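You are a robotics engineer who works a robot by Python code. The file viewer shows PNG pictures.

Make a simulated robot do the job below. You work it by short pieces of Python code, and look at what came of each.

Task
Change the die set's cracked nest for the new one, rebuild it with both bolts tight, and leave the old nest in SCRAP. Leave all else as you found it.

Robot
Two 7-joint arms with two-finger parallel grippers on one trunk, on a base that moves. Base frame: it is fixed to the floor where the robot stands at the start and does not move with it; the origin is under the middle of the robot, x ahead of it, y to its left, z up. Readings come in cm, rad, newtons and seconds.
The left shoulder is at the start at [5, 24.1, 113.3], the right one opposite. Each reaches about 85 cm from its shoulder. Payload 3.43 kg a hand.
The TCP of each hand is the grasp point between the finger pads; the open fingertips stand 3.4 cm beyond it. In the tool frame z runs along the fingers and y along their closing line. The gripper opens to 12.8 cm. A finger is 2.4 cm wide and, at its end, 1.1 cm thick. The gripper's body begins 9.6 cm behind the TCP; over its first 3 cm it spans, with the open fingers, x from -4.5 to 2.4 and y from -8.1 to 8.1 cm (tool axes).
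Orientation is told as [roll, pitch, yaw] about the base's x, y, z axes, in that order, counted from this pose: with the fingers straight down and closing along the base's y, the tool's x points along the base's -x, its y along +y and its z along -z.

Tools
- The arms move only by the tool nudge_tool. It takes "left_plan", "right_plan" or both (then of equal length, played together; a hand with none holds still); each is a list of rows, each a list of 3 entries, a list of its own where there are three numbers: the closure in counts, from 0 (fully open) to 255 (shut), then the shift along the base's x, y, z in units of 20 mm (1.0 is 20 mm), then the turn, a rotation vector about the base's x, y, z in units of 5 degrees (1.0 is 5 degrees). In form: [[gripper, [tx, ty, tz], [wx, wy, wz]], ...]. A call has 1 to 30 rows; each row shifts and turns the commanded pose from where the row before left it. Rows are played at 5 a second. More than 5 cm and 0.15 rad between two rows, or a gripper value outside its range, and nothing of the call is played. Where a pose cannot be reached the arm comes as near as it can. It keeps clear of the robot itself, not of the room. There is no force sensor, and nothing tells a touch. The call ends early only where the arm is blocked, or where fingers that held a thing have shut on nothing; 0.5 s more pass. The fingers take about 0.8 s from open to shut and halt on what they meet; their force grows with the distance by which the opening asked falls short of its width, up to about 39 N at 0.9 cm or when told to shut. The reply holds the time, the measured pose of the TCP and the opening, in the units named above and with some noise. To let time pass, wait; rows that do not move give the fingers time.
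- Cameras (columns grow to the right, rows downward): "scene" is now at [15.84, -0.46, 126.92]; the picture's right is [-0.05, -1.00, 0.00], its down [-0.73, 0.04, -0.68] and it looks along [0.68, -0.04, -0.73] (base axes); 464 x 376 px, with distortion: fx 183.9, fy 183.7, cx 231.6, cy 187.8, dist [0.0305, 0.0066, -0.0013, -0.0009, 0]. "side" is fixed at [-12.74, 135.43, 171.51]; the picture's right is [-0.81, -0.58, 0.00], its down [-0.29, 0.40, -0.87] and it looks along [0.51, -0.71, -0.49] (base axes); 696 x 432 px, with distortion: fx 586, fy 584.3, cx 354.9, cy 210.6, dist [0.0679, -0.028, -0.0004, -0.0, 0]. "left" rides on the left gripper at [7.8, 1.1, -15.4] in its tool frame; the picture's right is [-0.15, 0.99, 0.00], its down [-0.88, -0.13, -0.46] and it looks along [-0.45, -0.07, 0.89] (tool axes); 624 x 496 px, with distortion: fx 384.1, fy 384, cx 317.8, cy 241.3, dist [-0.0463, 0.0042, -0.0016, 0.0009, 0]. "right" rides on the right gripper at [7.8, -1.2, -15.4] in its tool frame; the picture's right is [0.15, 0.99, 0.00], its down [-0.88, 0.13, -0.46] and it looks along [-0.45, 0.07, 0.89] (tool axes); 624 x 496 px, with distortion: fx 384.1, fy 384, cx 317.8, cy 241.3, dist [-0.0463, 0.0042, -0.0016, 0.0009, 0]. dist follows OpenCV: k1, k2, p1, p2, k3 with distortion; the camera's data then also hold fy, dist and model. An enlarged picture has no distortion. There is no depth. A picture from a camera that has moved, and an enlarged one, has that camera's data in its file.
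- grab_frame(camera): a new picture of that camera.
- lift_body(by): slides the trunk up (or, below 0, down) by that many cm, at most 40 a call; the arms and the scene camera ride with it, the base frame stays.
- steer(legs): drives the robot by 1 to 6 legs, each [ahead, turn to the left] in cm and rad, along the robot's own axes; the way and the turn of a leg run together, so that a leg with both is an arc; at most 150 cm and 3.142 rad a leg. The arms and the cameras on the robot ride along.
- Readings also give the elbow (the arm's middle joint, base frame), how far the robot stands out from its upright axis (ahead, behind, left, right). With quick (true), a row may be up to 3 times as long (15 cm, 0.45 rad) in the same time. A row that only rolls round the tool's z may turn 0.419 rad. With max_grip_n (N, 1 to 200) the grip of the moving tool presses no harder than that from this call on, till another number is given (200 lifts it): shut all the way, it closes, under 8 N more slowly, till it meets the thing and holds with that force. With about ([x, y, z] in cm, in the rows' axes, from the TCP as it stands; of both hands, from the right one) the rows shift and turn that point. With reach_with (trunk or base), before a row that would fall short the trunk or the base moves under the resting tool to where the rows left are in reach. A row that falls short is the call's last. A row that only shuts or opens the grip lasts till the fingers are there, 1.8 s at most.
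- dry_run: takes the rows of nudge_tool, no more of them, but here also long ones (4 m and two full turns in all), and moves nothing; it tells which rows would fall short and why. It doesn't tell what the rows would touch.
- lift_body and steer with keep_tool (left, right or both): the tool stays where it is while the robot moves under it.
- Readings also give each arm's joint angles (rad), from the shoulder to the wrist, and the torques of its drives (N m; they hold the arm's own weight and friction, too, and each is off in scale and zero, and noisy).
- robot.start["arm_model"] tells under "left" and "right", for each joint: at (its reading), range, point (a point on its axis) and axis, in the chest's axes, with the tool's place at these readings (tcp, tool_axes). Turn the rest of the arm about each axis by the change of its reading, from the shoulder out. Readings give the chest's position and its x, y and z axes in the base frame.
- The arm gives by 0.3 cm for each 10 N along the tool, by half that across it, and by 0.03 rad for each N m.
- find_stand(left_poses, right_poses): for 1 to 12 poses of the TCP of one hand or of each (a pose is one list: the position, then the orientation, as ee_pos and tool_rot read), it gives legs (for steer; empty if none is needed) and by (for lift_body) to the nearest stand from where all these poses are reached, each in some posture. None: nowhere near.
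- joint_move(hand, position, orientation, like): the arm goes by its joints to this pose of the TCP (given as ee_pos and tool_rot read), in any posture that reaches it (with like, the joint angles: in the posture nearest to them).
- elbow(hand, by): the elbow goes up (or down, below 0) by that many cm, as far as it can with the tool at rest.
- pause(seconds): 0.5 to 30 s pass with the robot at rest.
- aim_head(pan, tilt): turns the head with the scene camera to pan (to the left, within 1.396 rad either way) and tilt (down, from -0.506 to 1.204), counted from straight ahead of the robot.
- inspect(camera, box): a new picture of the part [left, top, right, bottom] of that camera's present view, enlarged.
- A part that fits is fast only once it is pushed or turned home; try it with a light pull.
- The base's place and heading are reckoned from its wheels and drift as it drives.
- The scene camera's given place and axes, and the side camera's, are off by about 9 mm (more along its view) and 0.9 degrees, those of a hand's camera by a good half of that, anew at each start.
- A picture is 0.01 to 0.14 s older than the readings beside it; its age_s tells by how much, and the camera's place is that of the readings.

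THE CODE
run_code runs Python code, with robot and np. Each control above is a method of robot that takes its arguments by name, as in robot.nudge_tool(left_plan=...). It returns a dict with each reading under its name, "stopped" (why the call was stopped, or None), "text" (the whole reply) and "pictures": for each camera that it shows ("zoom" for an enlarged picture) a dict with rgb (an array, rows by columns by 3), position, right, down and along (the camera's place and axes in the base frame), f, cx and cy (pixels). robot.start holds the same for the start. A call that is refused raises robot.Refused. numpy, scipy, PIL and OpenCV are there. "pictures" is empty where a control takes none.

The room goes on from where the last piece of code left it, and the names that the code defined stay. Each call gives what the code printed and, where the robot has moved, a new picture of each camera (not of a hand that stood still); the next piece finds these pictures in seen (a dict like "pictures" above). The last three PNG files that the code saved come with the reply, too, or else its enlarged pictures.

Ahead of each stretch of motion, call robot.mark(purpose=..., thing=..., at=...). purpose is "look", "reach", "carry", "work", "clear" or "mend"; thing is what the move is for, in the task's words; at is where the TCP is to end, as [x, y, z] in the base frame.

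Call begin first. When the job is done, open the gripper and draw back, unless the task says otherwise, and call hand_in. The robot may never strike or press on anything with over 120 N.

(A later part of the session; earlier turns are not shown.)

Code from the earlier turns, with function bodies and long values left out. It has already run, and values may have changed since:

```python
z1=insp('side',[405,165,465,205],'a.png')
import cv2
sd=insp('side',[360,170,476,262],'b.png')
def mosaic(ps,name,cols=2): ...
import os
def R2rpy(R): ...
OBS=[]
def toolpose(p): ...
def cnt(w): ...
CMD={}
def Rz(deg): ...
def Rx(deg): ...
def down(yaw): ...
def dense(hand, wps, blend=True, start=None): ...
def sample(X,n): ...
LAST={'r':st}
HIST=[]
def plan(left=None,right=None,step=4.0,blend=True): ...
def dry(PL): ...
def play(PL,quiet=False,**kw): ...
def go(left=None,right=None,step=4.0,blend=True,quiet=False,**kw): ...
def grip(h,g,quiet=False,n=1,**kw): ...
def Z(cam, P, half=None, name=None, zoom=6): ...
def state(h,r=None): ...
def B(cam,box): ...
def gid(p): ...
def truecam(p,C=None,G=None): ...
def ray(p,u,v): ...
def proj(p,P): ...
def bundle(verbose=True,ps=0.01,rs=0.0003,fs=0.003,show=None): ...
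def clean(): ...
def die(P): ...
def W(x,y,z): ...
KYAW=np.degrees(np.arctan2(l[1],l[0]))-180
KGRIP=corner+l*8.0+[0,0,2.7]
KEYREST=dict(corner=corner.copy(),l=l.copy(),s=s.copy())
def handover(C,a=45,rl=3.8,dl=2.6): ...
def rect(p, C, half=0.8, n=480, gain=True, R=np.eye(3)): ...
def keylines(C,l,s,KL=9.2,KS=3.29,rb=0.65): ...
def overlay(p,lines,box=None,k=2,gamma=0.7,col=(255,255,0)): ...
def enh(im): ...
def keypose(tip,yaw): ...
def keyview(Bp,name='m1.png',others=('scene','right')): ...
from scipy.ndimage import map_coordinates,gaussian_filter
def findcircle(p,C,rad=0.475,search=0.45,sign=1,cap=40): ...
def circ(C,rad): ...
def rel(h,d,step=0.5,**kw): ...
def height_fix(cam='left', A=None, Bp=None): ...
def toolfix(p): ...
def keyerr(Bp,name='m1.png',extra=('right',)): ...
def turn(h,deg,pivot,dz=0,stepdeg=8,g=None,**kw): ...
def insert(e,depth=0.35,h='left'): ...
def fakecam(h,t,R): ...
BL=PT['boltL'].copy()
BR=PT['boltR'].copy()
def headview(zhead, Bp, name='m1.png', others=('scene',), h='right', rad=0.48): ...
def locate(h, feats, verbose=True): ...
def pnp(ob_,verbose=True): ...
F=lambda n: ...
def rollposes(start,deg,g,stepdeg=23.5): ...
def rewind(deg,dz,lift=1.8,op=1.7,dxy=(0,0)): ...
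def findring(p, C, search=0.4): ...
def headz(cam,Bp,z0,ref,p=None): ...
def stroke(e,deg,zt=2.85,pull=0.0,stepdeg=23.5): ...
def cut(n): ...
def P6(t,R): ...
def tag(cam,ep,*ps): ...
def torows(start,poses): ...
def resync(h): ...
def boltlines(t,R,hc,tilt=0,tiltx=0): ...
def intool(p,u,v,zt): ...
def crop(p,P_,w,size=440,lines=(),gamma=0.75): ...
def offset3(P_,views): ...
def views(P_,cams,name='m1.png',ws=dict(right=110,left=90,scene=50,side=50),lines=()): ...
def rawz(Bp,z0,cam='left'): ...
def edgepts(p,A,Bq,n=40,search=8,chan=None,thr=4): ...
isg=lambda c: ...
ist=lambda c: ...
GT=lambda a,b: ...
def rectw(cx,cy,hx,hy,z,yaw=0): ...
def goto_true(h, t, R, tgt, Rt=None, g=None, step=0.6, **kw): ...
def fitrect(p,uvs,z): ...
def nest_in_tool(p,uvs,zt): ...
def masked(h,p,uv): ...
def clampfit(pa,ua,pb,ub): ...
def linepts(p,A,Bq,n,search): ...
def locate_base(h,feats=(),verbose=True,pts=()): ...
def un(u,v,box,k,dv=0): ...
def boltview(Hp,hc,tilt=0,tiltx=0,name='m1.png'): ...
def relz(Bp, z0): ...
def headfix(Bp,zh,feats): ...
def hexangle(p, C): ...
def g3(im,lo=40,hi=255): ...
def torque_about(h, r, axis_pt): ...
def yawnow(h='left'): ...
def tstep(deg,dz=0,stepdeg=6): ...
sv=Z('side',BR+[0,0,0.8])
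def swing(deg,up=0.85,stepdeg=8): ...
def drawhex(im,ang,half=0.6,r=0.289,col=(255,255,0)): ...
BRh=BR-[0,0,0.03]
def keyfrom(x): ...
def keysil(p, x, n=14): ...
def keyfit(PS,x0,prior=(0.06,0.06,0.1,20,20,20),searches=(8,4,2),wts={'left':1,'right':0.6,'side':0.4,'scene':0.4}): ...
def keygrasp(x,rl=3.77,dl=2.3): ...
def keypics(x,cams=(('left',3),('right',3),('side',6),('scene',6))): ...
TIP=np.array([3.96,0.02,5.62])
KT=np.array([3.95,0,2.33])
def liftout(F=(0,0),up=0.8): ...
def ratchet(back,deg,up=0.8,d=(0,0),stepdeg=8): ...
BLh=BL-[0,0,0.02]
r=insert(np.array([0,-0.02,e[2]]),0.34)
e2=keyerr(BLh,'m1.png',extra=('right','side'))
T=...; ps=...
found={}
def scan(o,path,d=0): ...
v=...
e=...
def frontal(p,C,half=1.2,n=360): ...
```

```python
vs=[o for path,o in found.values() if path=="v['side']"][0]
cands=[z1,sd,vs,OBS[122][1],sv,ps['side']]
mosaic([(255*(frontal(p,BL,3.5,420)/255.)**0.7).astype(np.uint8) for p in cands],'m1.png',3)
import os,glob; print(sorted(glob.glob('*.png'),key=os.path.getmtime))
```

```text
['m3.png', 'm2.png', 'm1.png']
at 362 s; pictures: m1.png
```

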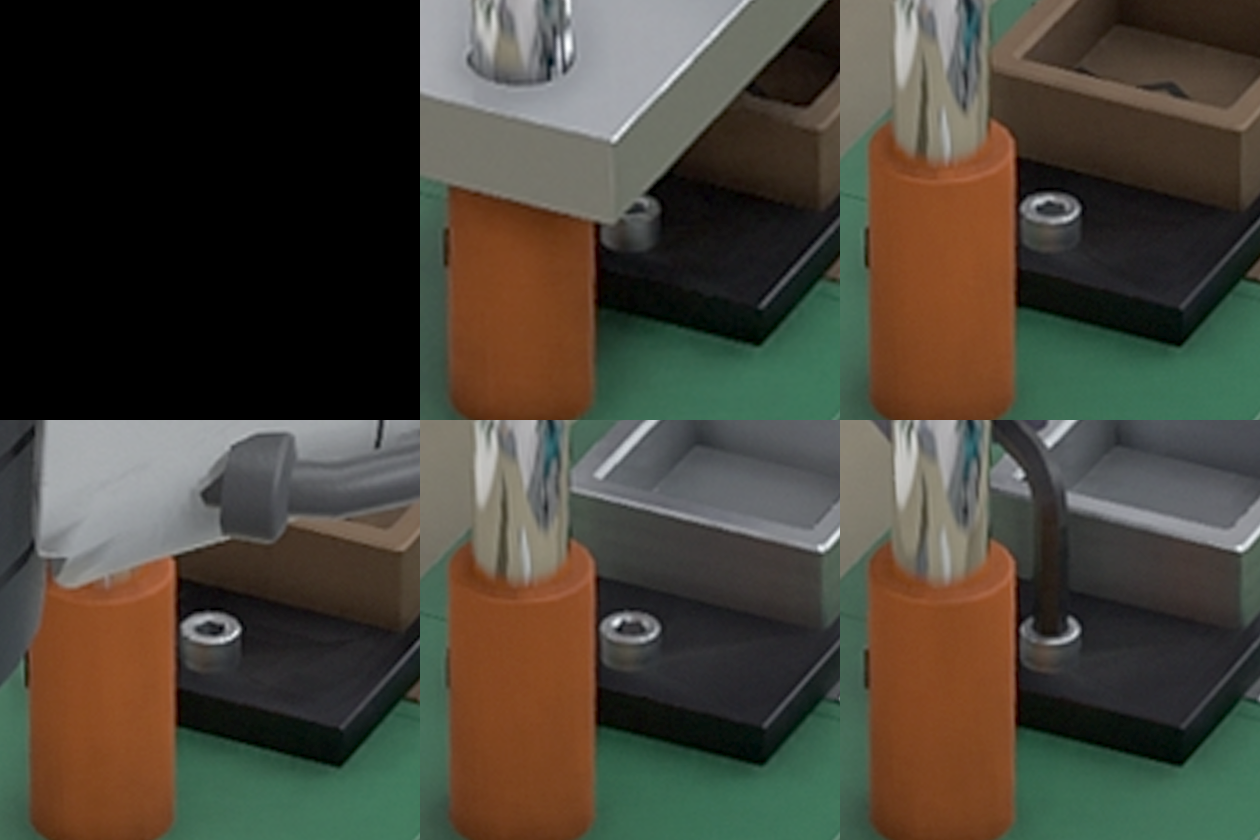

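```python
ims=[frontal(p,BL,0.8,320) for p in cands[1:]]
mosaic(ims,'m1.png',5)
ref=gaussian_filter(ims[2].astype(float).mean(2),4)
yy,xx=np.mgrid[0:320,0:320]
for nm,im in zip(['sd','vs','obs','sv','now'],ims):
    g_=gaussian_filter(im.astype(float).mean(2),4); out=[]
    for m in ((yy>190)&(yy<240)&(xx>110)&(xx<230),(xx>215)&(xx<265)&(yy>100)&(yy<225)):
        sc=[np.corrcoef(ref[m],map_coordinates(g_,[yy[m]+d,xx[m]],order=1))[0,1] for d in np.arange(-15,15.1,0.25)]
        out.append((round(-(np.argmax(sc)*0.25-15)/200/0.854,3),round(max(sc),3)))
    print(nm,out)
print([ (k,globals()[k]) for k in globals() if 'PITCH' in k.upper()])
```

```text
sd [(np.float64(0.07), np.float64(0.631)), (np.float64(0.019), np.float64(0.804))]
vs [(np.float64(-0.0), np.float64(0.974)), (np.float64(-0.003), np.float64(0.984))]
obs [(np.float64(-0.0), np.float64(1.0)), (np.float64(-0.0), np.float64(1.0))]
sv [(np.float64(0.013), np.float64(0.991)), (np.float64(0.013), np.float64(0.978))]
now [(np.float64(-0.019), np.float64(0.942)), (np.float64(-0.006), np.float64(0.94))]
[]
at 362 s; pictures: m1.png
```

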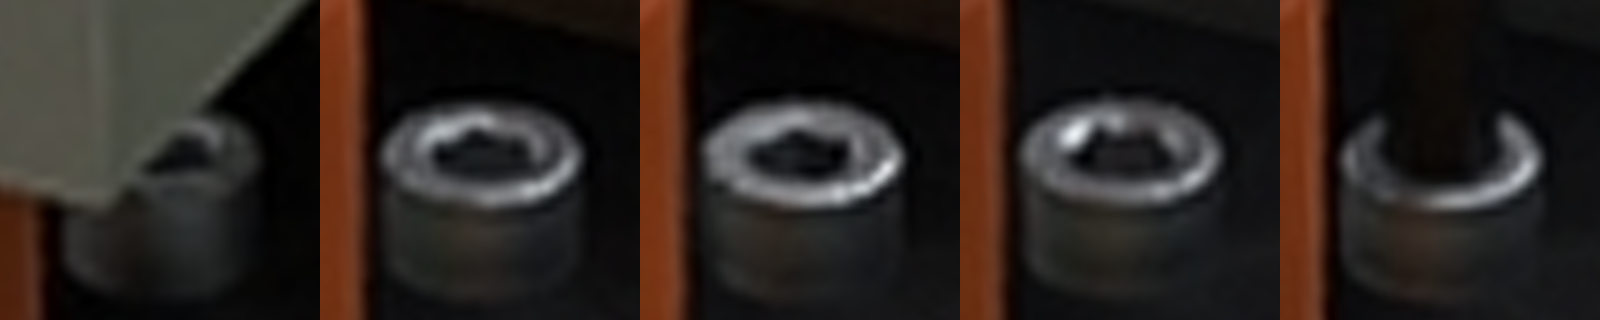

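```python
Tp=T
for k in range(3):
    T=tstep(-6,stepdeg=4)
    if LAST['r']['left_opening']>0.5 or T-Tp>0.08 or T<-1.5: break
    Tp=T
ps=views(BLh+[0,0,0.4],['left','right','side'],'m2.png')
```

```text
yaw -45.5  F -3.9 -4.2  T -1.10 lag [ 0.5  -0.25  2.03] open 0.42 tau [11.86, -2.36, 7.86, 1.87, 1.16, -1.11, -0.87] q2 q7 -0.072 -2.717
yaw -51.5  F -6.3 -3.2  T -1.24 lag [ 0.31 -0.29  2.34] open 0.44 tau [11.25, -3.33, 7.72, 3.17, 1.81, -0.76, -0.94] q2 q7 -0.073 -2.806
yaw -57.5  F -6.4 -3.5  T -1.19 lag [ 0.12 -0.28  2.4 ] open 0.5 tau [11.36, -3.82, 7.22, 3.58, 1.85, -0.85, -0.89] q2 q7 -0.073 -2.901
at 365 s; pictures: scene, left, side, m2.png
```

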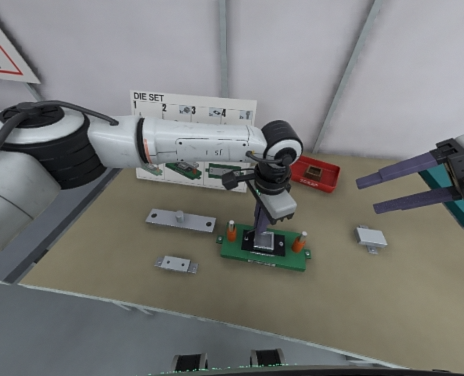

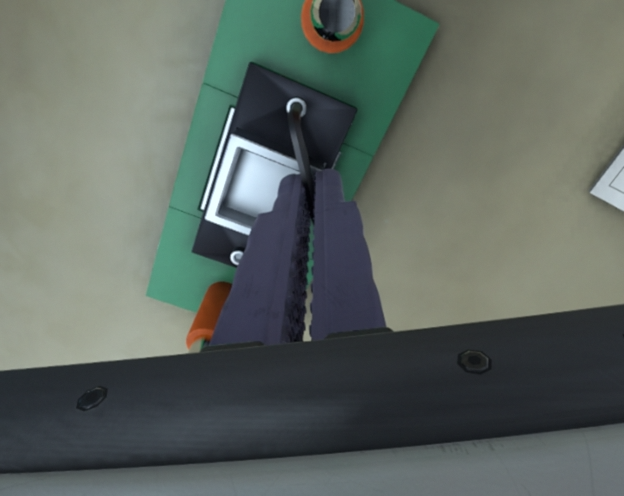

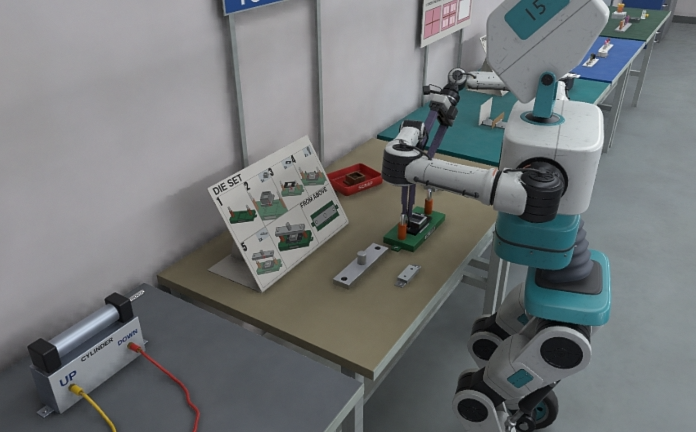

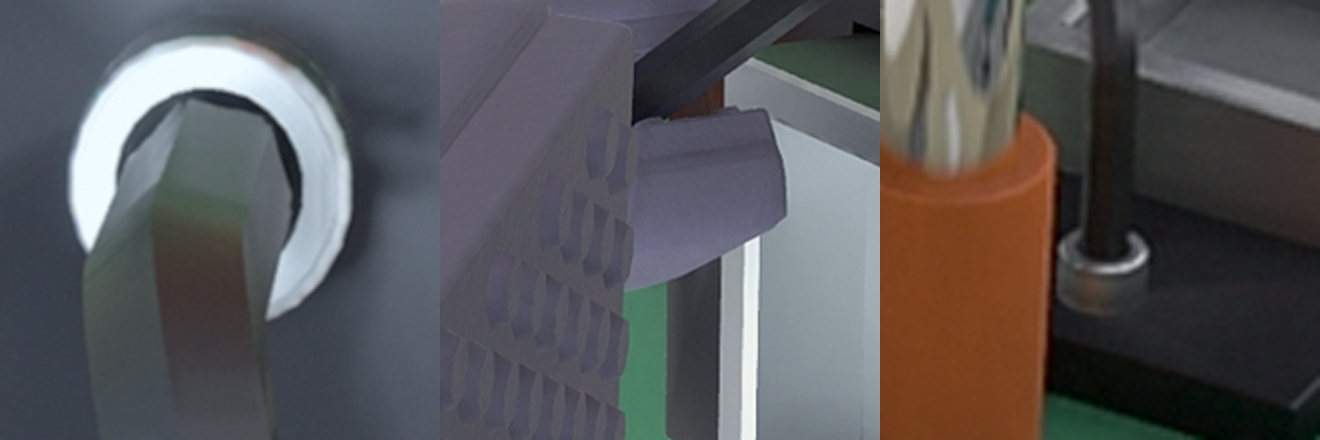

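```python
T=tstep(10.5,stepdeg=5)
ps=views(BLh+[0,0,0.4],['left','right','side'],'m2.png')
```

```text
yaw -47.0  F -2.0 0.1  T -0.01 lag [-0.03 -0.03 -0.24] open 0.37 tau [13.63, -0.44, 6.01, 0.02, 0.57, 0.09, 0.07] q2 q7 -0.072 -2.775
at 366 s; pictures: scene, left, side, m2.png
```

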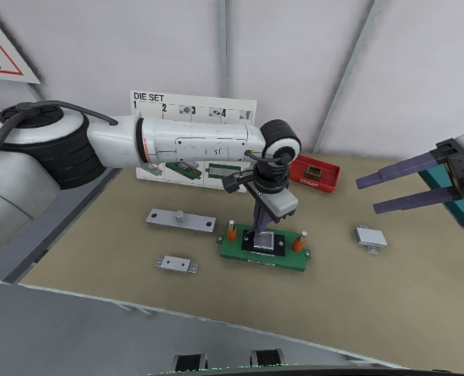

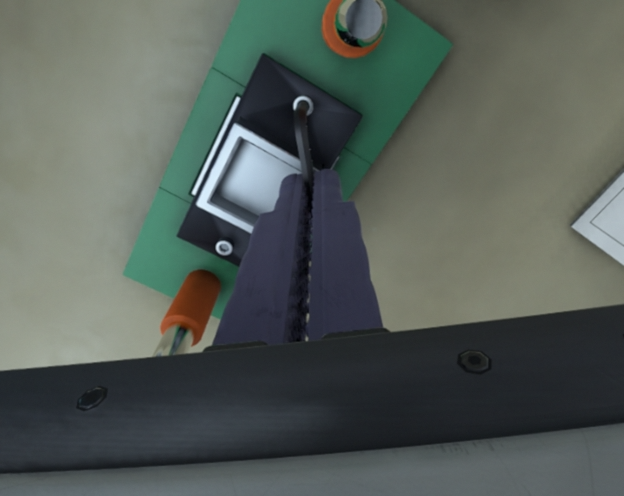

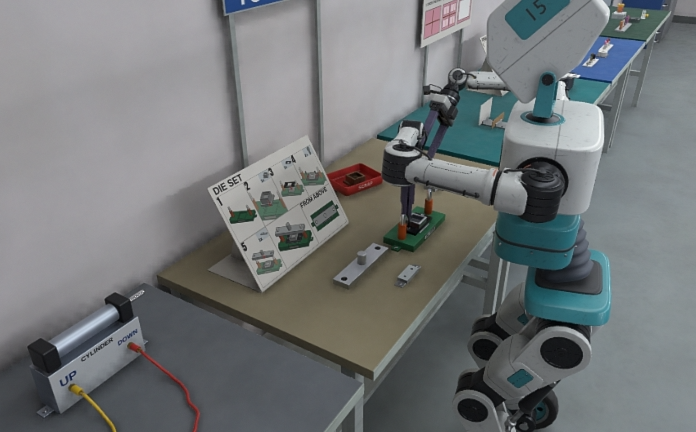

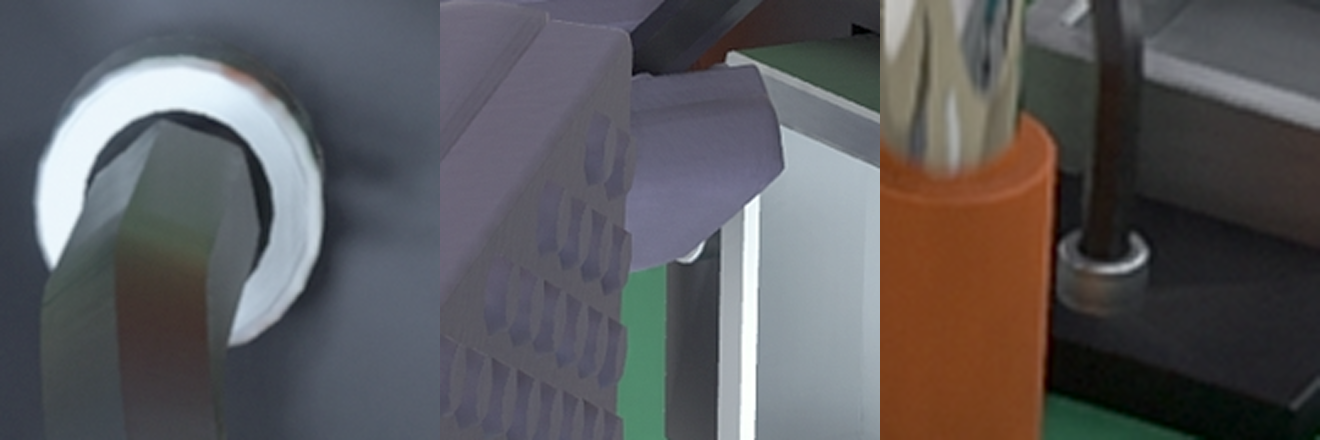

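```python
robot.mark(purpose='carry',thing='hex key to the right bolt for its final pull',at=[float(x) for x in keypose(BRh+[0,0,0.35],66.7)[0]])
r=liftout((-2.0,0.1))
BLh=BL-[0,0,0.025]; BRh=BR-[0,0,0.02]
height_fix(A=BLh,Bp=BRh); e=keyerr(BLh,'m1.png',extra=('right','side'))
tipc=CMD['left'][0]+CMD['left'][1]@TIP; off=np.array([-0.12,0.04,0])
WP=[keypose(tipc+[0,0,2.2],-32),keypose(BR+off+[0,0,2.5],58),keypose(BR+off+[0,0,0.5],66.7)]
PL=plan(left=WP,step=2.2); PL['left'].append((*keypose(BR+off+[0,0,0.28],66.7),255)); dry(PL)
print(np.array([[*(a[0]+a[1]@TIP),np.degrees(R2rpy(a[1])[2])] for a in PL['left']]).round(2))
```

```text
left pos [62.54  2.03 87.71] rpy [  0.15   0.1  -47.01] | off [ 0.06 -0.12  0.04] [ 0.18 -0.04 -0.01] | open 0.37 
   q [1.611, -0.073, -1.682, 1.395, -1.515, 1.468, -2.775] tau [14.18, 0.84, 6.31, -0.06, 0.01, 0.13, 0.03]
   t 367.1 chest [20.52, 0.07, 113.35]
[-0.08  0.44  0.02]
cam fix [0.064 0.021 0.102] q 0.72 0.90 yaw err -0.06
head [59.914  5.028 81.607] q 0.71 tip [59.92   4.974 82.202] head-tip [-0.006  0.054 -0.595]
30 rows; every row is in reach
[[ 59.78   5.07  82.35 -44.93]
 [ 59.77   5.08  82.87 -41.42]
 [ 59.77   5.08  83.47 -37.28]
 [ 59.76   5.02  84.01 -33.15]
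 [ 59.66   4.75  84.24 -29.01]
 [ 59.5    4.32  84.24 -24.88]
 [ 59.36   3.88  84.23 -20.75]
 [ 59.24   3.43  84.23 -16.61]
 [ 59.13   2.97  84.22 -12.48]
 [ 59.05   2.51  84.22  -8.34]
 [ 58.98   2.05  84.21  -4.21]
 [ 58.94   1.58  84.21  -0.07]
 [ 58.92   1.12  84.2    4.06]
 [ 58.91   0.65  84.2    8.2 ]
 [ 58.93   0.19  84.19  12.33]
 [ 58.97  -0.26  84.19  16.47]
 [ 59.03  -0.71  84.18  20.6 ]
 [ 59.11  -1.16  84.18  24.73]
 [ 59.2   -1.59  84.17  28.87]
 [ 59.32  -2.02  84.16  33.  ]
 [ 59.45  -2.43  84.16  37.14]
 [ 59.6   -2.83  84.15  41.27]
 [ 59.76  -3.22  84.15  45.41]
 [ 59.94  -3.59  84.14  49.54]
 [ 60.13  -3.95  84.14  53.68]
 [ 60.29  -4.22  83.93  57.81]
 [ 60.34  -4.32  83.23  61.95]
 [ 60.34  -4.31  82.51  65.05]
 [ 60.35  -4.31  82.13  66.7 ]
 [ 60.35  -4.31  81.91  66.7 ]]
at 367 s; pictures: scene, left, side, m1.png
```

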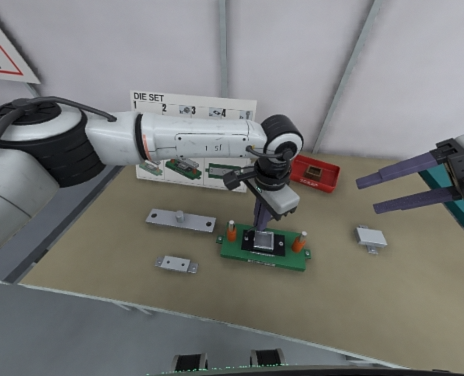

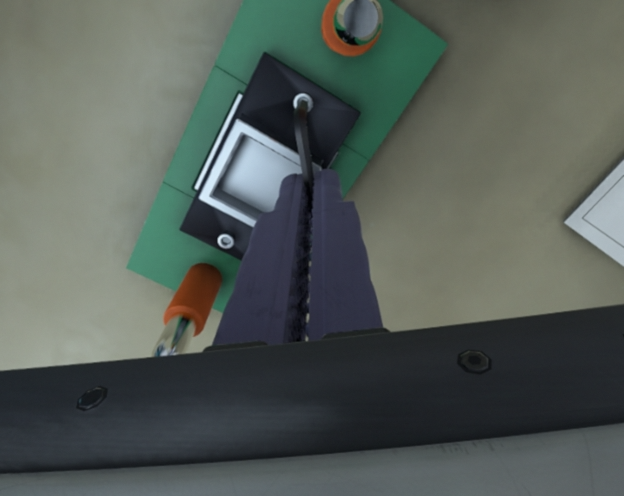

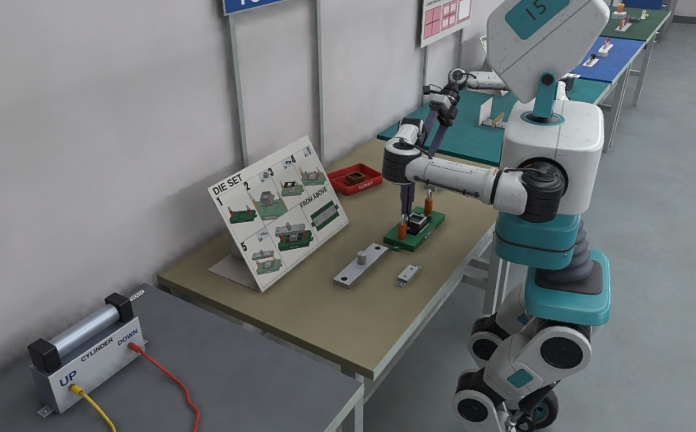

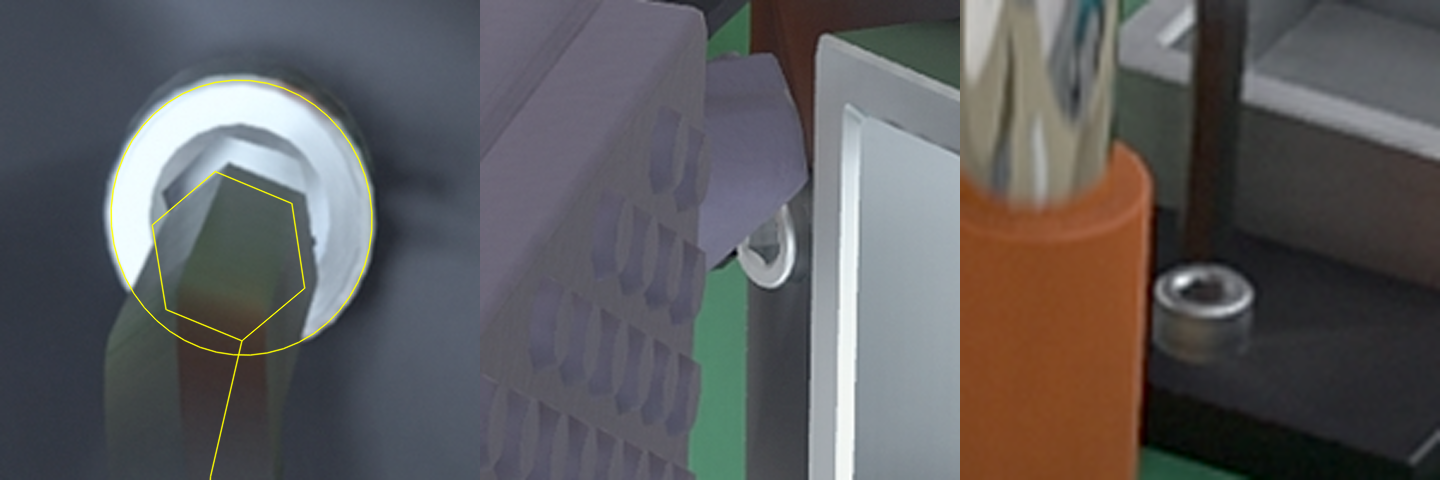

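```python
TIP=np.array([3.98,0.055,5.62])
tipc=CMD['left'][0]+CMD['left'][1]@TIP
WP=[keypose(tipc+[0,0,2.2],-32),keypose(BR+off+[0,0,2.5],58),keypose(BR+off+[0,0,0.5],66.7)]
PL=plan(left=WP,step=3.8); PL['left'].append((*keypose(BR+off+[0,0,0.28],66.7),255))
assert all((a[0]+a[1]@TIP)[2]>83.6 for a in PL['left'] if -3.4<(a[0]+a[1]@TIP)[1]<4.1)
r=play(PL)
height_fix(A=BLh,Bp=BRh); e=keyerr(BRh,'m1.png',extra=('right','side'))
```

```text
left pos [62.02 -0.64 87.56] rpy [-0.14 -0.   66.65] | off [0.05 0.03 0.03] [-0.05 -0.13 -0.05] | open 0.37 
   q [1.672, -0.157, -1.747, 1.347, -1.431, 1.407, -0.771] tau [13.03, 1.07, 6.11, -0.49, -0.02, -0.05, 0.06]
   t 371.3 chest [20.54, 0.11, 113.09]
cam fix [ 0.071 -0.029  0.047] q 0.91 0.71 yaw err 0.02
head [60.464 -4.346 81.612] q 0.72 tip [60.473 -4.31  81.99 ] head-tip [-0.008 -0.035 -0.377]
at 371 s; pictures: scene, left, side, m1.png
```

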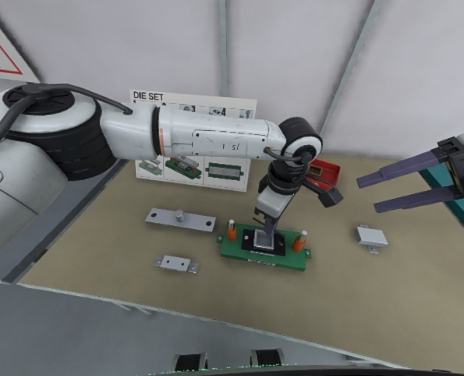

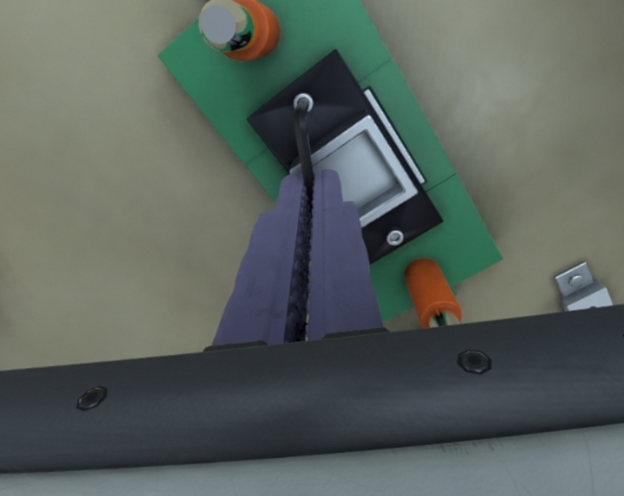

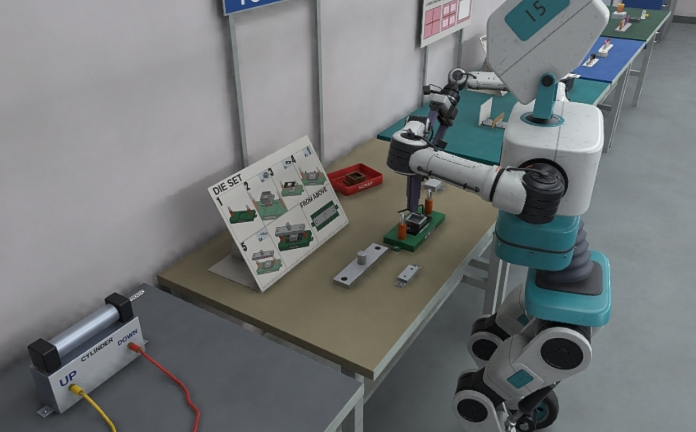

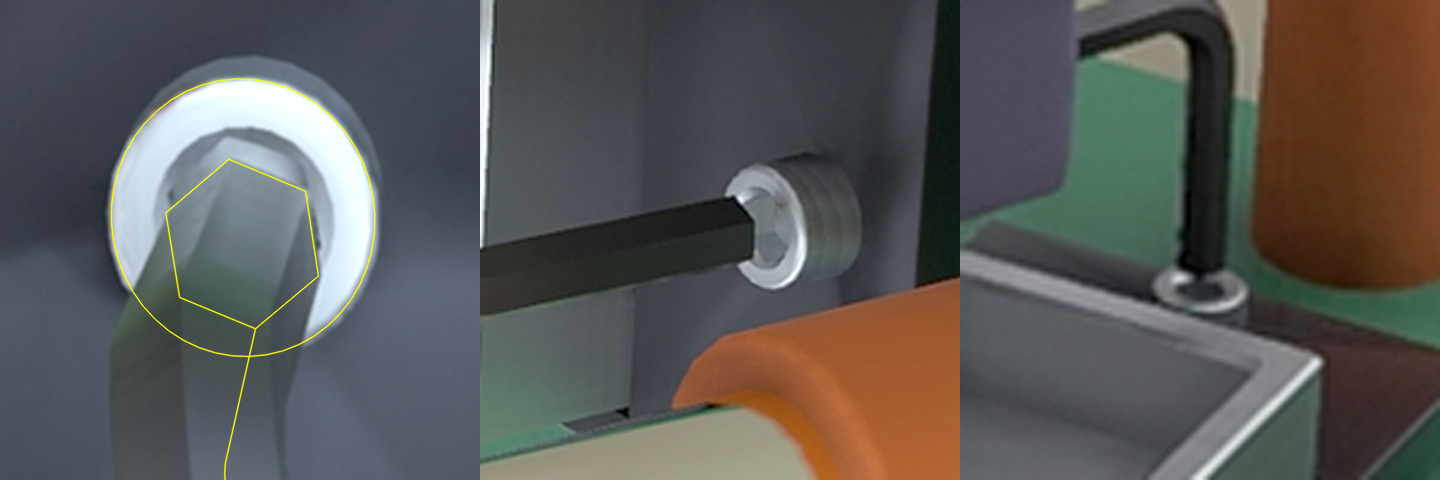

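```python
robot.mark(purpose='work',thing='right bolt (final pull with the hex key)',at=[float(x) for x in keypose(BR-[0,0,0.3],41)[0]])
r=insert(np.array([0,-0.025,e[2]]),0.35); print(torque_about('left',r,None).round(2))
height_fix(A=BLh,Bp=BRh); e2=keyerr(BRh,'m1.png',extra=('right','side'))
if e2[2]>0.15 and np.hypot(*e2[:2])<0.07:
    T=tstep(-20,dz=-0.02,stepdeg=4)
    if LAST['r']['left_opening']<0.47 and -1.4<T<-0.9: T=tstep(-6,stepdeg=4)
    ps=views(BRh+[0,0,0.4],['left','right','side'],'m2.png')
```

```text
left pos [61.97 -0.7  86.95] rpy [-0.12  0.04 66.66] | off [-0.01 -0.    0.14] [-0.09 -0.09 -0.04] | open 0.37 
   q [1.66, -0.159, -1.756, 1.344, -1.438, 1.398, -0.771] tau [12.72, 0.2, 5.97, -0.9, 0.22, -0.07, -0.03]
   t 372.3 chest [20.54, 0.11, 113.09]
[-0.77 -0.31 -0.03]
cam fix [ 0.118 -0.006  0.054] q 0.90 0.72 yaw err -0.06
head [60.473 -4.348 81.612] q 0.71 tip [60.465 -4.348 81.383] head-tip [0.008 0.001 0.229]
yaw 46.7  F 4.2 -5.2  T -1.09 lag [0.41 0.4  1.86] open 0.42 tau [13.64, -0.89, 6.03, -1.23, -1.13, -1.66, -0.81] q2 q7 -0.201 -1.129
yaw 40.7  F 4.6 -5.4  T -1.19 lag [0.33 0.31 1.85] open 0.43 tau [13.41, -0.23, 6.46, -1.07, -1.23, -1.74, -0.9] q2 q7 -0.213 -1.241
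at 375 s; pictures: scene, left, side, m1.png, m2.png
```

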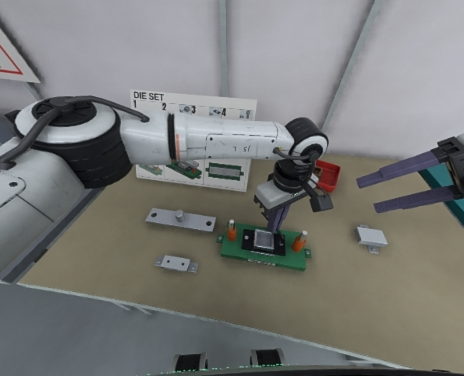

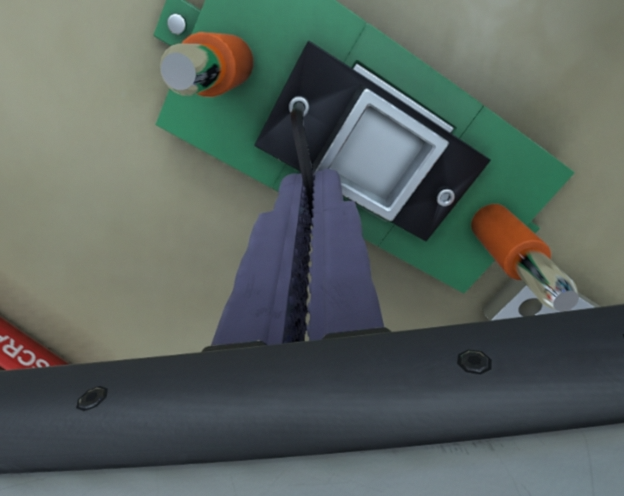

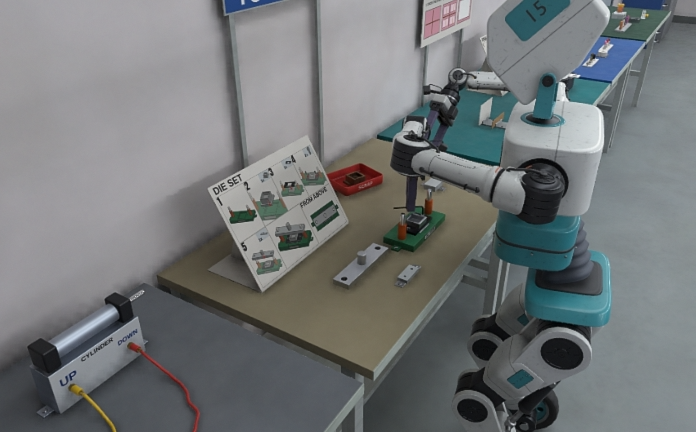

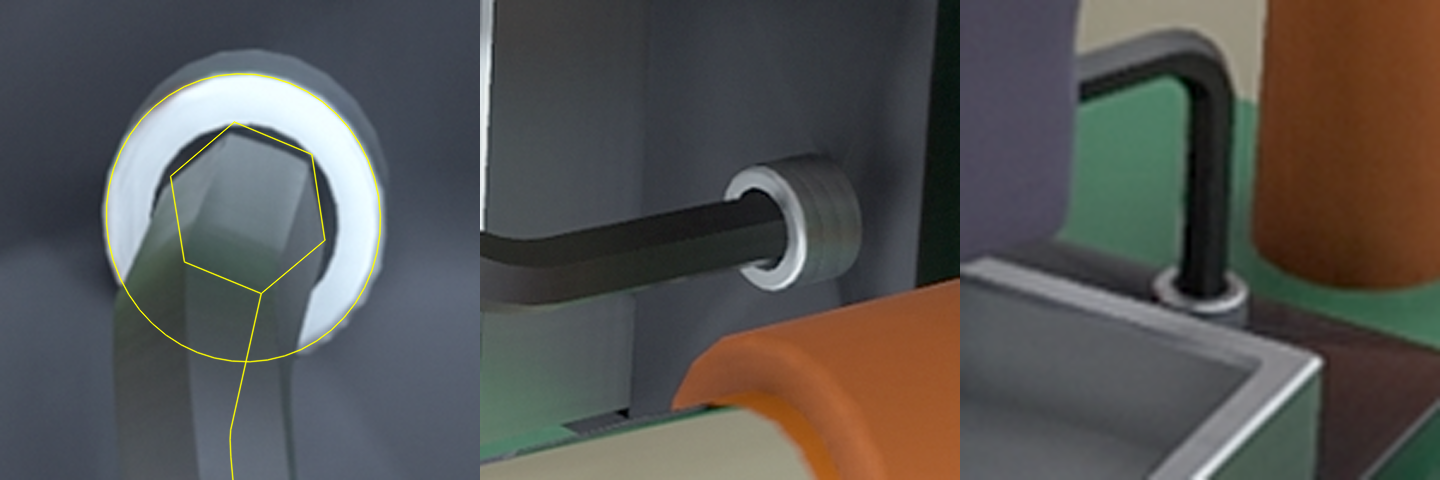

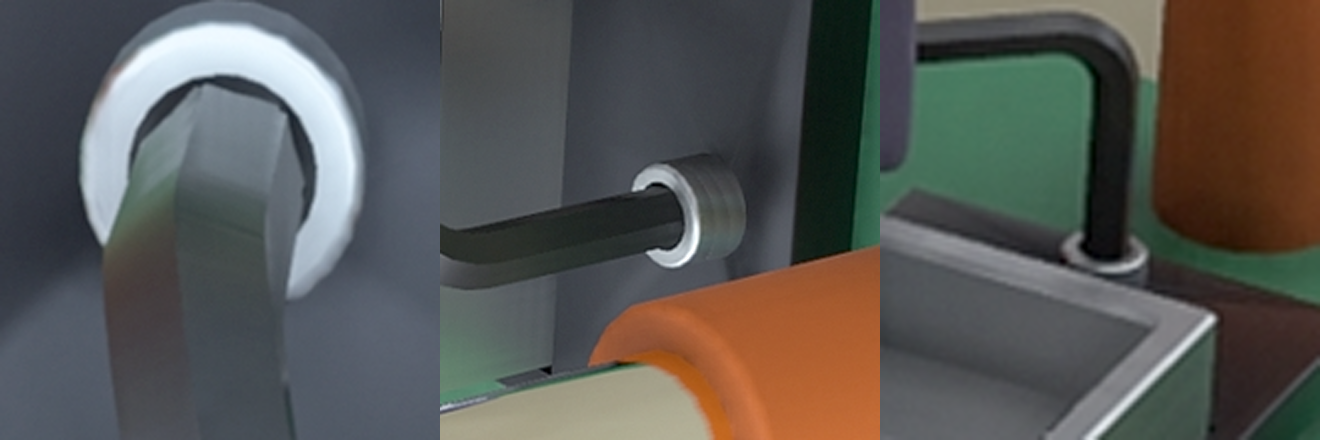

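```python
T=tstep(-5,stepdeg=4); op=LAST['r']['left_opening']
T=tstep(9.0+max(0,op-0.43)*20,stepdeg=5)
w=torque_about('left',LAST['r'],None)
if abs(T)<0.07:
    robot.mark(purpose='clear',thing='hex key out of the right bolt',at=[float(x) for x in CMD['left'][0]+[0,0,0.8]])
    r=liftout(w[:2])
    height_fix(A=BLh,Bp=BRh); e=keyerr(BRh,'m1.png',extra=('right','side'))
```

```text
yaw 35.7  F 4.8 -7.1  T -1.23 lag [0.35 0.29 1.98] open 0.43 tau [13.09, -1.6, 6.99, -1.35, -1.19, -2.26, -0.88] q2 q7 -0.225 -1.337
yaw 44.7  F -0.0 -1.3  T 0.01 lag [ 0.12  0.08 -0.17] open 0.36 tau [13.77, 0.68, 6.0, -0.59, 0.06, -0.37, 0.07] q2 q7 -0.206 -1.201
left pos [63.25 -1.74 87.77] rpy [-0.04  0.04 44.65] | off [ 0.04 -0.19  0.18] [-0.06 -0.   -0.05] | open 0.36 
   q [1.651, -0.202, -1.728, 1.251, -1.438, 1.433, -1.199] tau [13.92, 0.86, 6.09, -0.63, 0.07, 0.1, -0.01]
   t 377.7 chest [20.46, -0.01, 112.99]
[-0.3   0.31 -0.01]
cam fix [ 0.056  0.091 -0.037] q 0.87 0.70 yaw err -0.04
head [60.467 -4.345 81.612] q 0.70 tip [60.438 -4.41  82.112] head-tip [ 0.03   0.065 -0.499]
at 378 s; pictures: scene, left, side, m1.png
```

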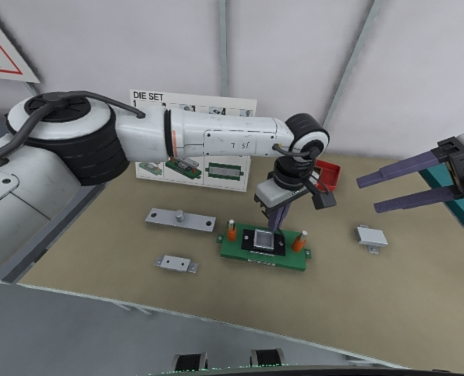

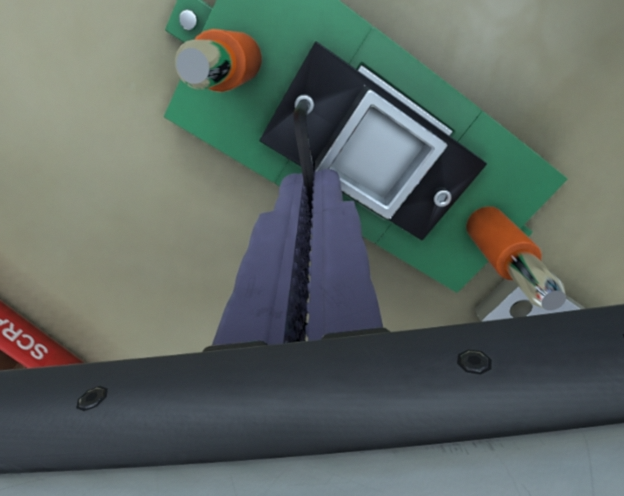

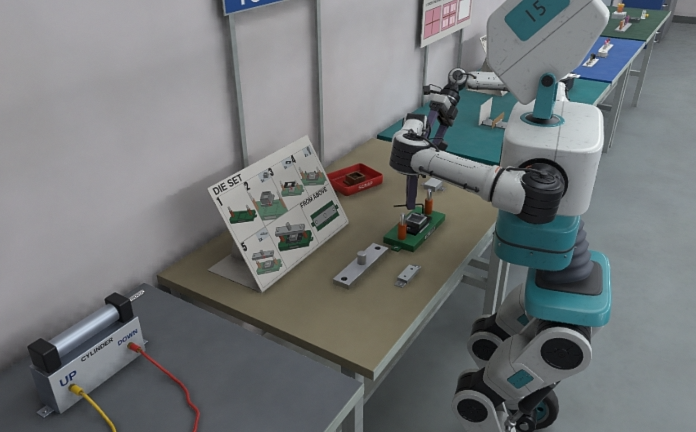

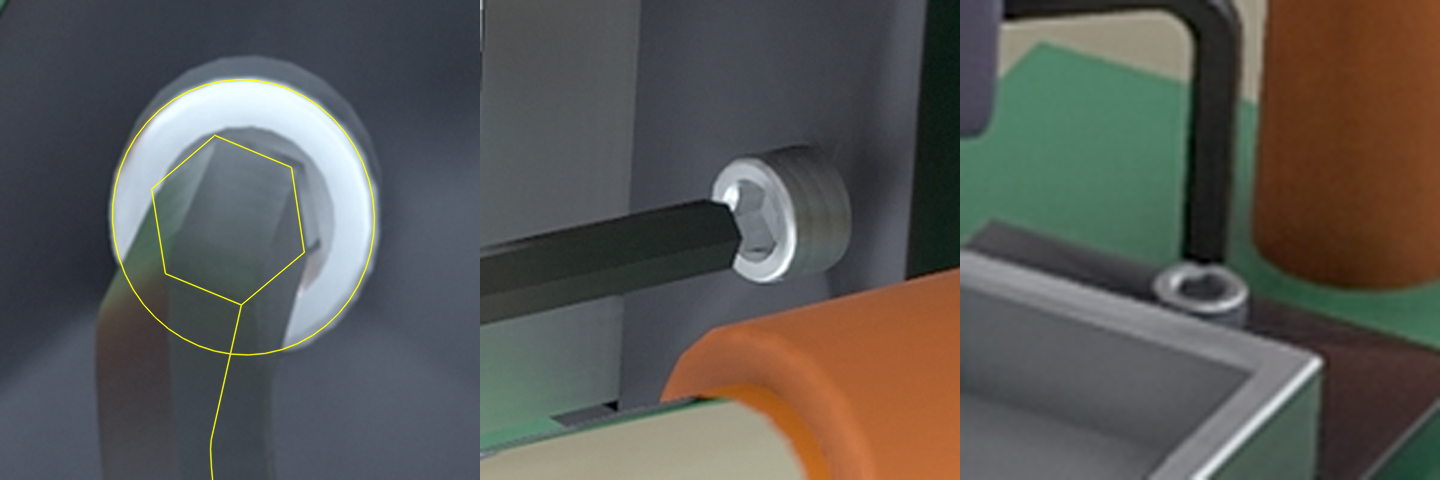

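```python
for i,h in enumerate(HIST[:15]):
    print(i,h['t'],'L',h['left_ee_pos'],np.degrees(h['left_tool_rot']).round(0),h['left_opening'],'R',h['right_ee_pos'],np.degrees(h['right_tool_rot']).round(0),h['right_opening'],h['right_joint angles'][6],h['chest position'][2], h['stopped'])
print(KGRIP,KYAW,KEYREST)
def handover2(C,yaw=16,a=45,rr=8.0,dr=2.7):
    RL=Rz(yaw)@Rx(-a)@down(0); RR=Rz(yaw)@Rx(90-a)@down(180); l_=Rz(yaw)@np.array([1.,0,0])
    return (C-RL@KT,RL),(C+l_*rr-RR[:,2]*dr,RR)
tipc=CMD['left'][0]+CMD['left'][1]@TIP
for C,yaw in (((62,-7,96),16),((62,-10,95),16),((63,-5,96),16)):
    C=np.array(C,float); HL2,HR2=handover2(C,yaw)
    PL=plan(left=[keypose(tipc+[0,1,7],38),HL2],right=[(HR2[0]-HR2[1][:,2]*5,HR2[1],cnt(2.6))]); print(C,yaw,HL2[0],HR2[0]); dry(PL)
```

```text
0 5.3 L [60.44, 0.52, 95.48] [ 0. -0.  4.] 5.4 R [68.19, -23.48, 89.19] [ -0.   0. -87.] 3.48 -0.742 113.42 None
1 6.9 L [60.24, 0.46, 90.45] [0. 0. 3.] 3.7 R [68.19, -23.49, 89.2] [ -0.   0. -87.] 3.48 -0.742 113.42 None
2 7.5 L [60.23, 0.47, 90.44] [0. 0. 3.] 2.42 R [68.19, -23.48, 89.2] [ -0.   0. -86.] 3.48 -0.742 113.42 None
3 9.8 L [60.18, 0.44, 96.01] [0. 0. 3.] 2.42 R [68.21, -23.48, 89.19] [ -0.   0. -86.] 3.48 -0.742 113.42 None
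4 12.2 L [62.69, 29.8, 91.86] [-0.  0.  3.] 0.01 R [68.19, -23.47, 89.22] [ -0.   0. -87.] 3.48 -0.742 113.33 stopped in row 11 (left hand): the held thing left the tool; the commanded pose is now the measured one
5 13.4 L [62.69, 29.78, 91.86] [-0.  0.  3.] 0.01 R [68.17, -23.63, 83.18] [ -0.   0. -87.] 1.97 -0.752 113.32 None
6 14.4 L [62.7, 29.78, 91.86] [-0.  0.  3.] 0.01 R [68.17, -23.62, 83.18] [ -0.   0. -87.] 0.44 -0.752 113.32 None
7 18.1 L [62.52, 1.01, 96.81] [-12.   0.   1.] 2.33 R [66.08, -18.99, 93.85] [-45.  -0. 180.] 0.44 0.501 113.38 None
8 20.0 L [61.98, -13.94, 94.83] [-45.   0.  -0.] 2.03 R [66.09, -19.0, 93.85] [ -45.    0. -180.] 0.44 0.499 113.38 None
9 20.6 L [61.97, -15.07, 93.69] [-45.   0.  -0.] 1.75 R [66.1, -19.01, 93.83] [ -45.    0. -180.] 0.44 0.499 113.38 None
10 21.5 L [61.98, -15.06, 93.7] [-45.   0.  -0.] 0.38 R [66.1, -19.01, 93.84] [-45.   0. 180.] 0.44 0.501 113.38 None
11 22.3 L [61.99, -15.05, 93.69] [-45.   0.  -0.] 0.38 R [66.03, -18.84, 93.91] [-45.   0. 180.] 2.53 0.503 113.38 None
12 23.5 L [61.98, -15.07, 93.71] [-45.   0.  -0.] 0.37 R [70.07, -23.01, 96.99] [-45.   0. 180.] 5.06 0.407 113.38 None
13 26.3 L [64.42, -3.69, 88.21] [ 0. -0.  3.] 0.37 R [70.07, -22.99, 96.98] [-45.  -0. 180.] 5.06 0.408 113.38 None
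14 27.0 L [64.18, -4.19, 87.88] [ 0. -0.  3.] 0.37 R [70.07, -23.0, 96.98] [-45.  -0. 180.] 5.06 0.408 113.38 None
[ 68.0499 -23.6244  83.0545] -86.27997200020691 {'corner': array([ 68.569 , -31.6075,  80.3545]), 'l': array([-0.0649,  0.9979,  0.    ]), 's': array([0.9979, 0.0649, 0.    ])}
[62. -7. 96.] 16 [65.3429 -4.3275 97.6476] [70.2163 -6.6301 97.9092]
10 rows; every row is in reach
[ 62. -10.  95.] 16 [65.3429 -7.3275 96.6476] [70.2163 -9.6301 96.9092]
10 rows; every row is in reach
[63. -5. 96.] 16 [66.3429 -2.3275 97.6476] [71.2163 -4.6301 97.9092]
10 rows; every row is in reach
at 378 s; pictures: scene, side
```

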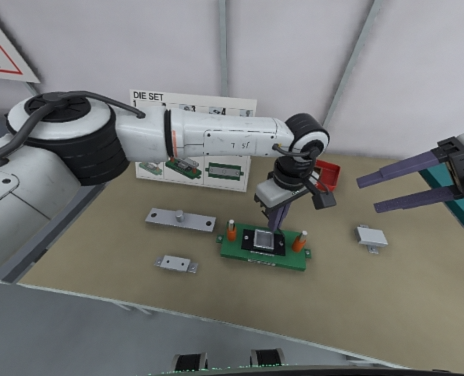

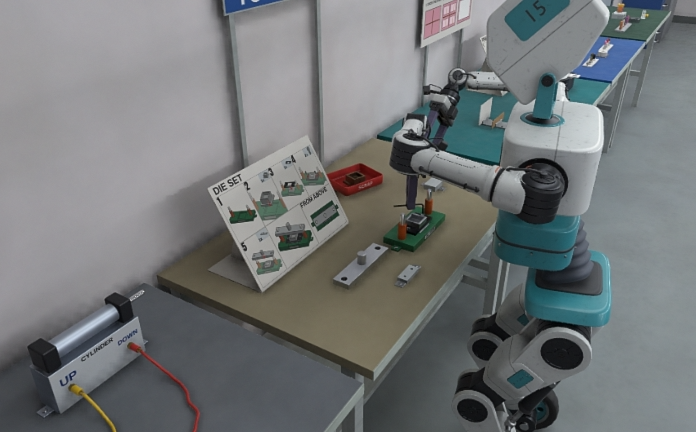

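```python
C=np.array([62,-10,95.]); HL2,HR2=handover2(C,16)
PLl=plan(left=[keypose(tipc+[0.3,0.6,7.5],38),HL2],step=3.8)['left']
PLr=plan(right=[(HR2[0]-HR2[1][:,2]*4.0,HR2[1],cnt(2.6)),(HR2[0],HR2[1],cnt(2.2))],step=1.5)['right']
PLl=PLl+[PLl[-1]]*(len(PLr)-len(PLl)); PL={'left':PLl,'right':PLr}; r=dry(PL)
for a,b in zip(PLl,PLr):
    tp=a[0]+a[1]@TIP; end=a[0]+a[1]@(KT-[8.0,0,0]); print(tp.round(1),'key end in right tool',(b[1].T@(end-b[0])).round(1),round(b[2]))
```

```text
12 rows; every row is in reach
[60.4 -4.2 83.7] key end in right tool [-3.3 -9.5 24. ] 84
[60.5 -3.9 86.6] key end in right tool [ -2.4 -10.6  21.3] 97
[60.8 -4.2 89.5] key end in right tool [ -1.4 -11.1  18.2] 114
[61.1 -5.4 89.9] key end in right tool [-0.7 -9.2 16.6] 130
[61.4 -6.5 90.3] key end in right tool [-0.1 -7.3 14.8] 146
[61.7 -7.7 90.7] key end in right tool [ 0.2 -5.5 13.1] 162
[62.  -8.8 91.1] key end in right tool [ 0.3 -3.6 11.3] 178
[62.2 -9.9 91.5] key end in right tool [ 0.2 -2.   9.4] 193
[ 62.4 -11.   92. ] key end in right tool [ 0.1 -0.7  7. ] 204
[ 62.5 -11.8  92.4] key end in right tool [ 0.  -0.2  4.8] 208
[ 62.6 -12.2  92.6] key end in right tool [ 0.  -0.   3.3] 210
[ 62.6 -12.2  92.6] key end in right tool [ 0.  -0.   2.7] 211
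at 378 s; pictures: scene, side
```

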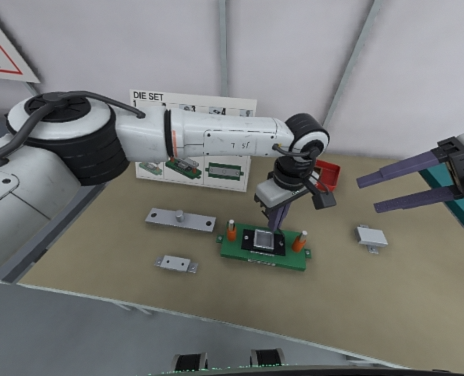

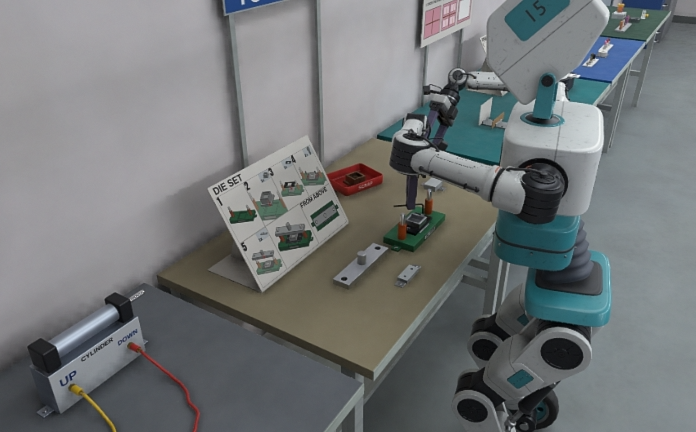

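```python
PLl=plan(left=[keypose(tipc+[0.3,0.6,7.5],38),HL2],step=3.8)['left']
PLr=sample(dense('right',[(HR2[0]-HR2[1][:,2]*4.5,HR2[1],cnt(2.8)),(HR2[0]-HR2[1][:,2]*1.4,HR2[1],cnt(2.2))]),len(PLl)+1)
PL={'left':PLl+[PLl[-1]],'right':PLr}
robot.mark(purpose='carry',thing='hex key to the right hand, on its way back to its rest',at=[float(x) for x in HL2[0]])
r=play(PL)
Cm=HL2[0]+HL2[1]@KT; lm=-HL2[1][:,0]; sm=HL2[1][:,2]
PS={cam:Z(cam,Cm+lm*(1.0 if cam=='left' else 4.5)+sm*0.8,zoom=zm) for cam,zm in (('left',3),('right',1.8),('side',6),('scene',6))}
tl,Rl=toolpose(PS['left']); tr,Rr=toolpose(PS['right']); Cm=tl+Rl@KT; lm=-Rl[:,0]; sm=Rl[:,2]
print('bend in right tool',(Rr.T@(Cm-tr)).round(2),(Rr.T@lm).round(3),(Rr.T@sm).round(3))
mosaic([overlay(p,keylines(Cm,lm,sm),None,1.3,0.7) for p in PS.values()],'m1.png',2)
```

```text
left pos [65.49 -7.48 96.79] rpy [-45.05   0.04  16.11] | off [ 0.14 -0.15  0.14] [-0.06  0.03  0.11] | open 0.36 
   q [1.473, 0.15, -1.456, 1.62, -1.564, 0.895, -1.707] tau [13.93, -0.45, 7.08, 0.48, 0.15, -0.69, 0.06]
right pos [ 70.13 -10.52  97.89] rpy [ -45.31   -0.13 -163.95] | off [-0.35  0.06 -0.01] [0.26 0.21 0.05] | open 2.15 
   q [1.082, 1.155, -0.901, 1.702, -1.038, 1.431, 0.494] tau [10.9, 4.98, 4.77, 0.85, 0.98, -0.63, -0.02]
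   t 380.6 chest [20.42, 0.12, 113.27]
bend in right tool [-7.57  0.16  3.76] [ 1.    -0.002 -0.   ] [ 0.002  1.    -0.006]
at 381 s; pictures: scene, right, left, side, m1.png
```

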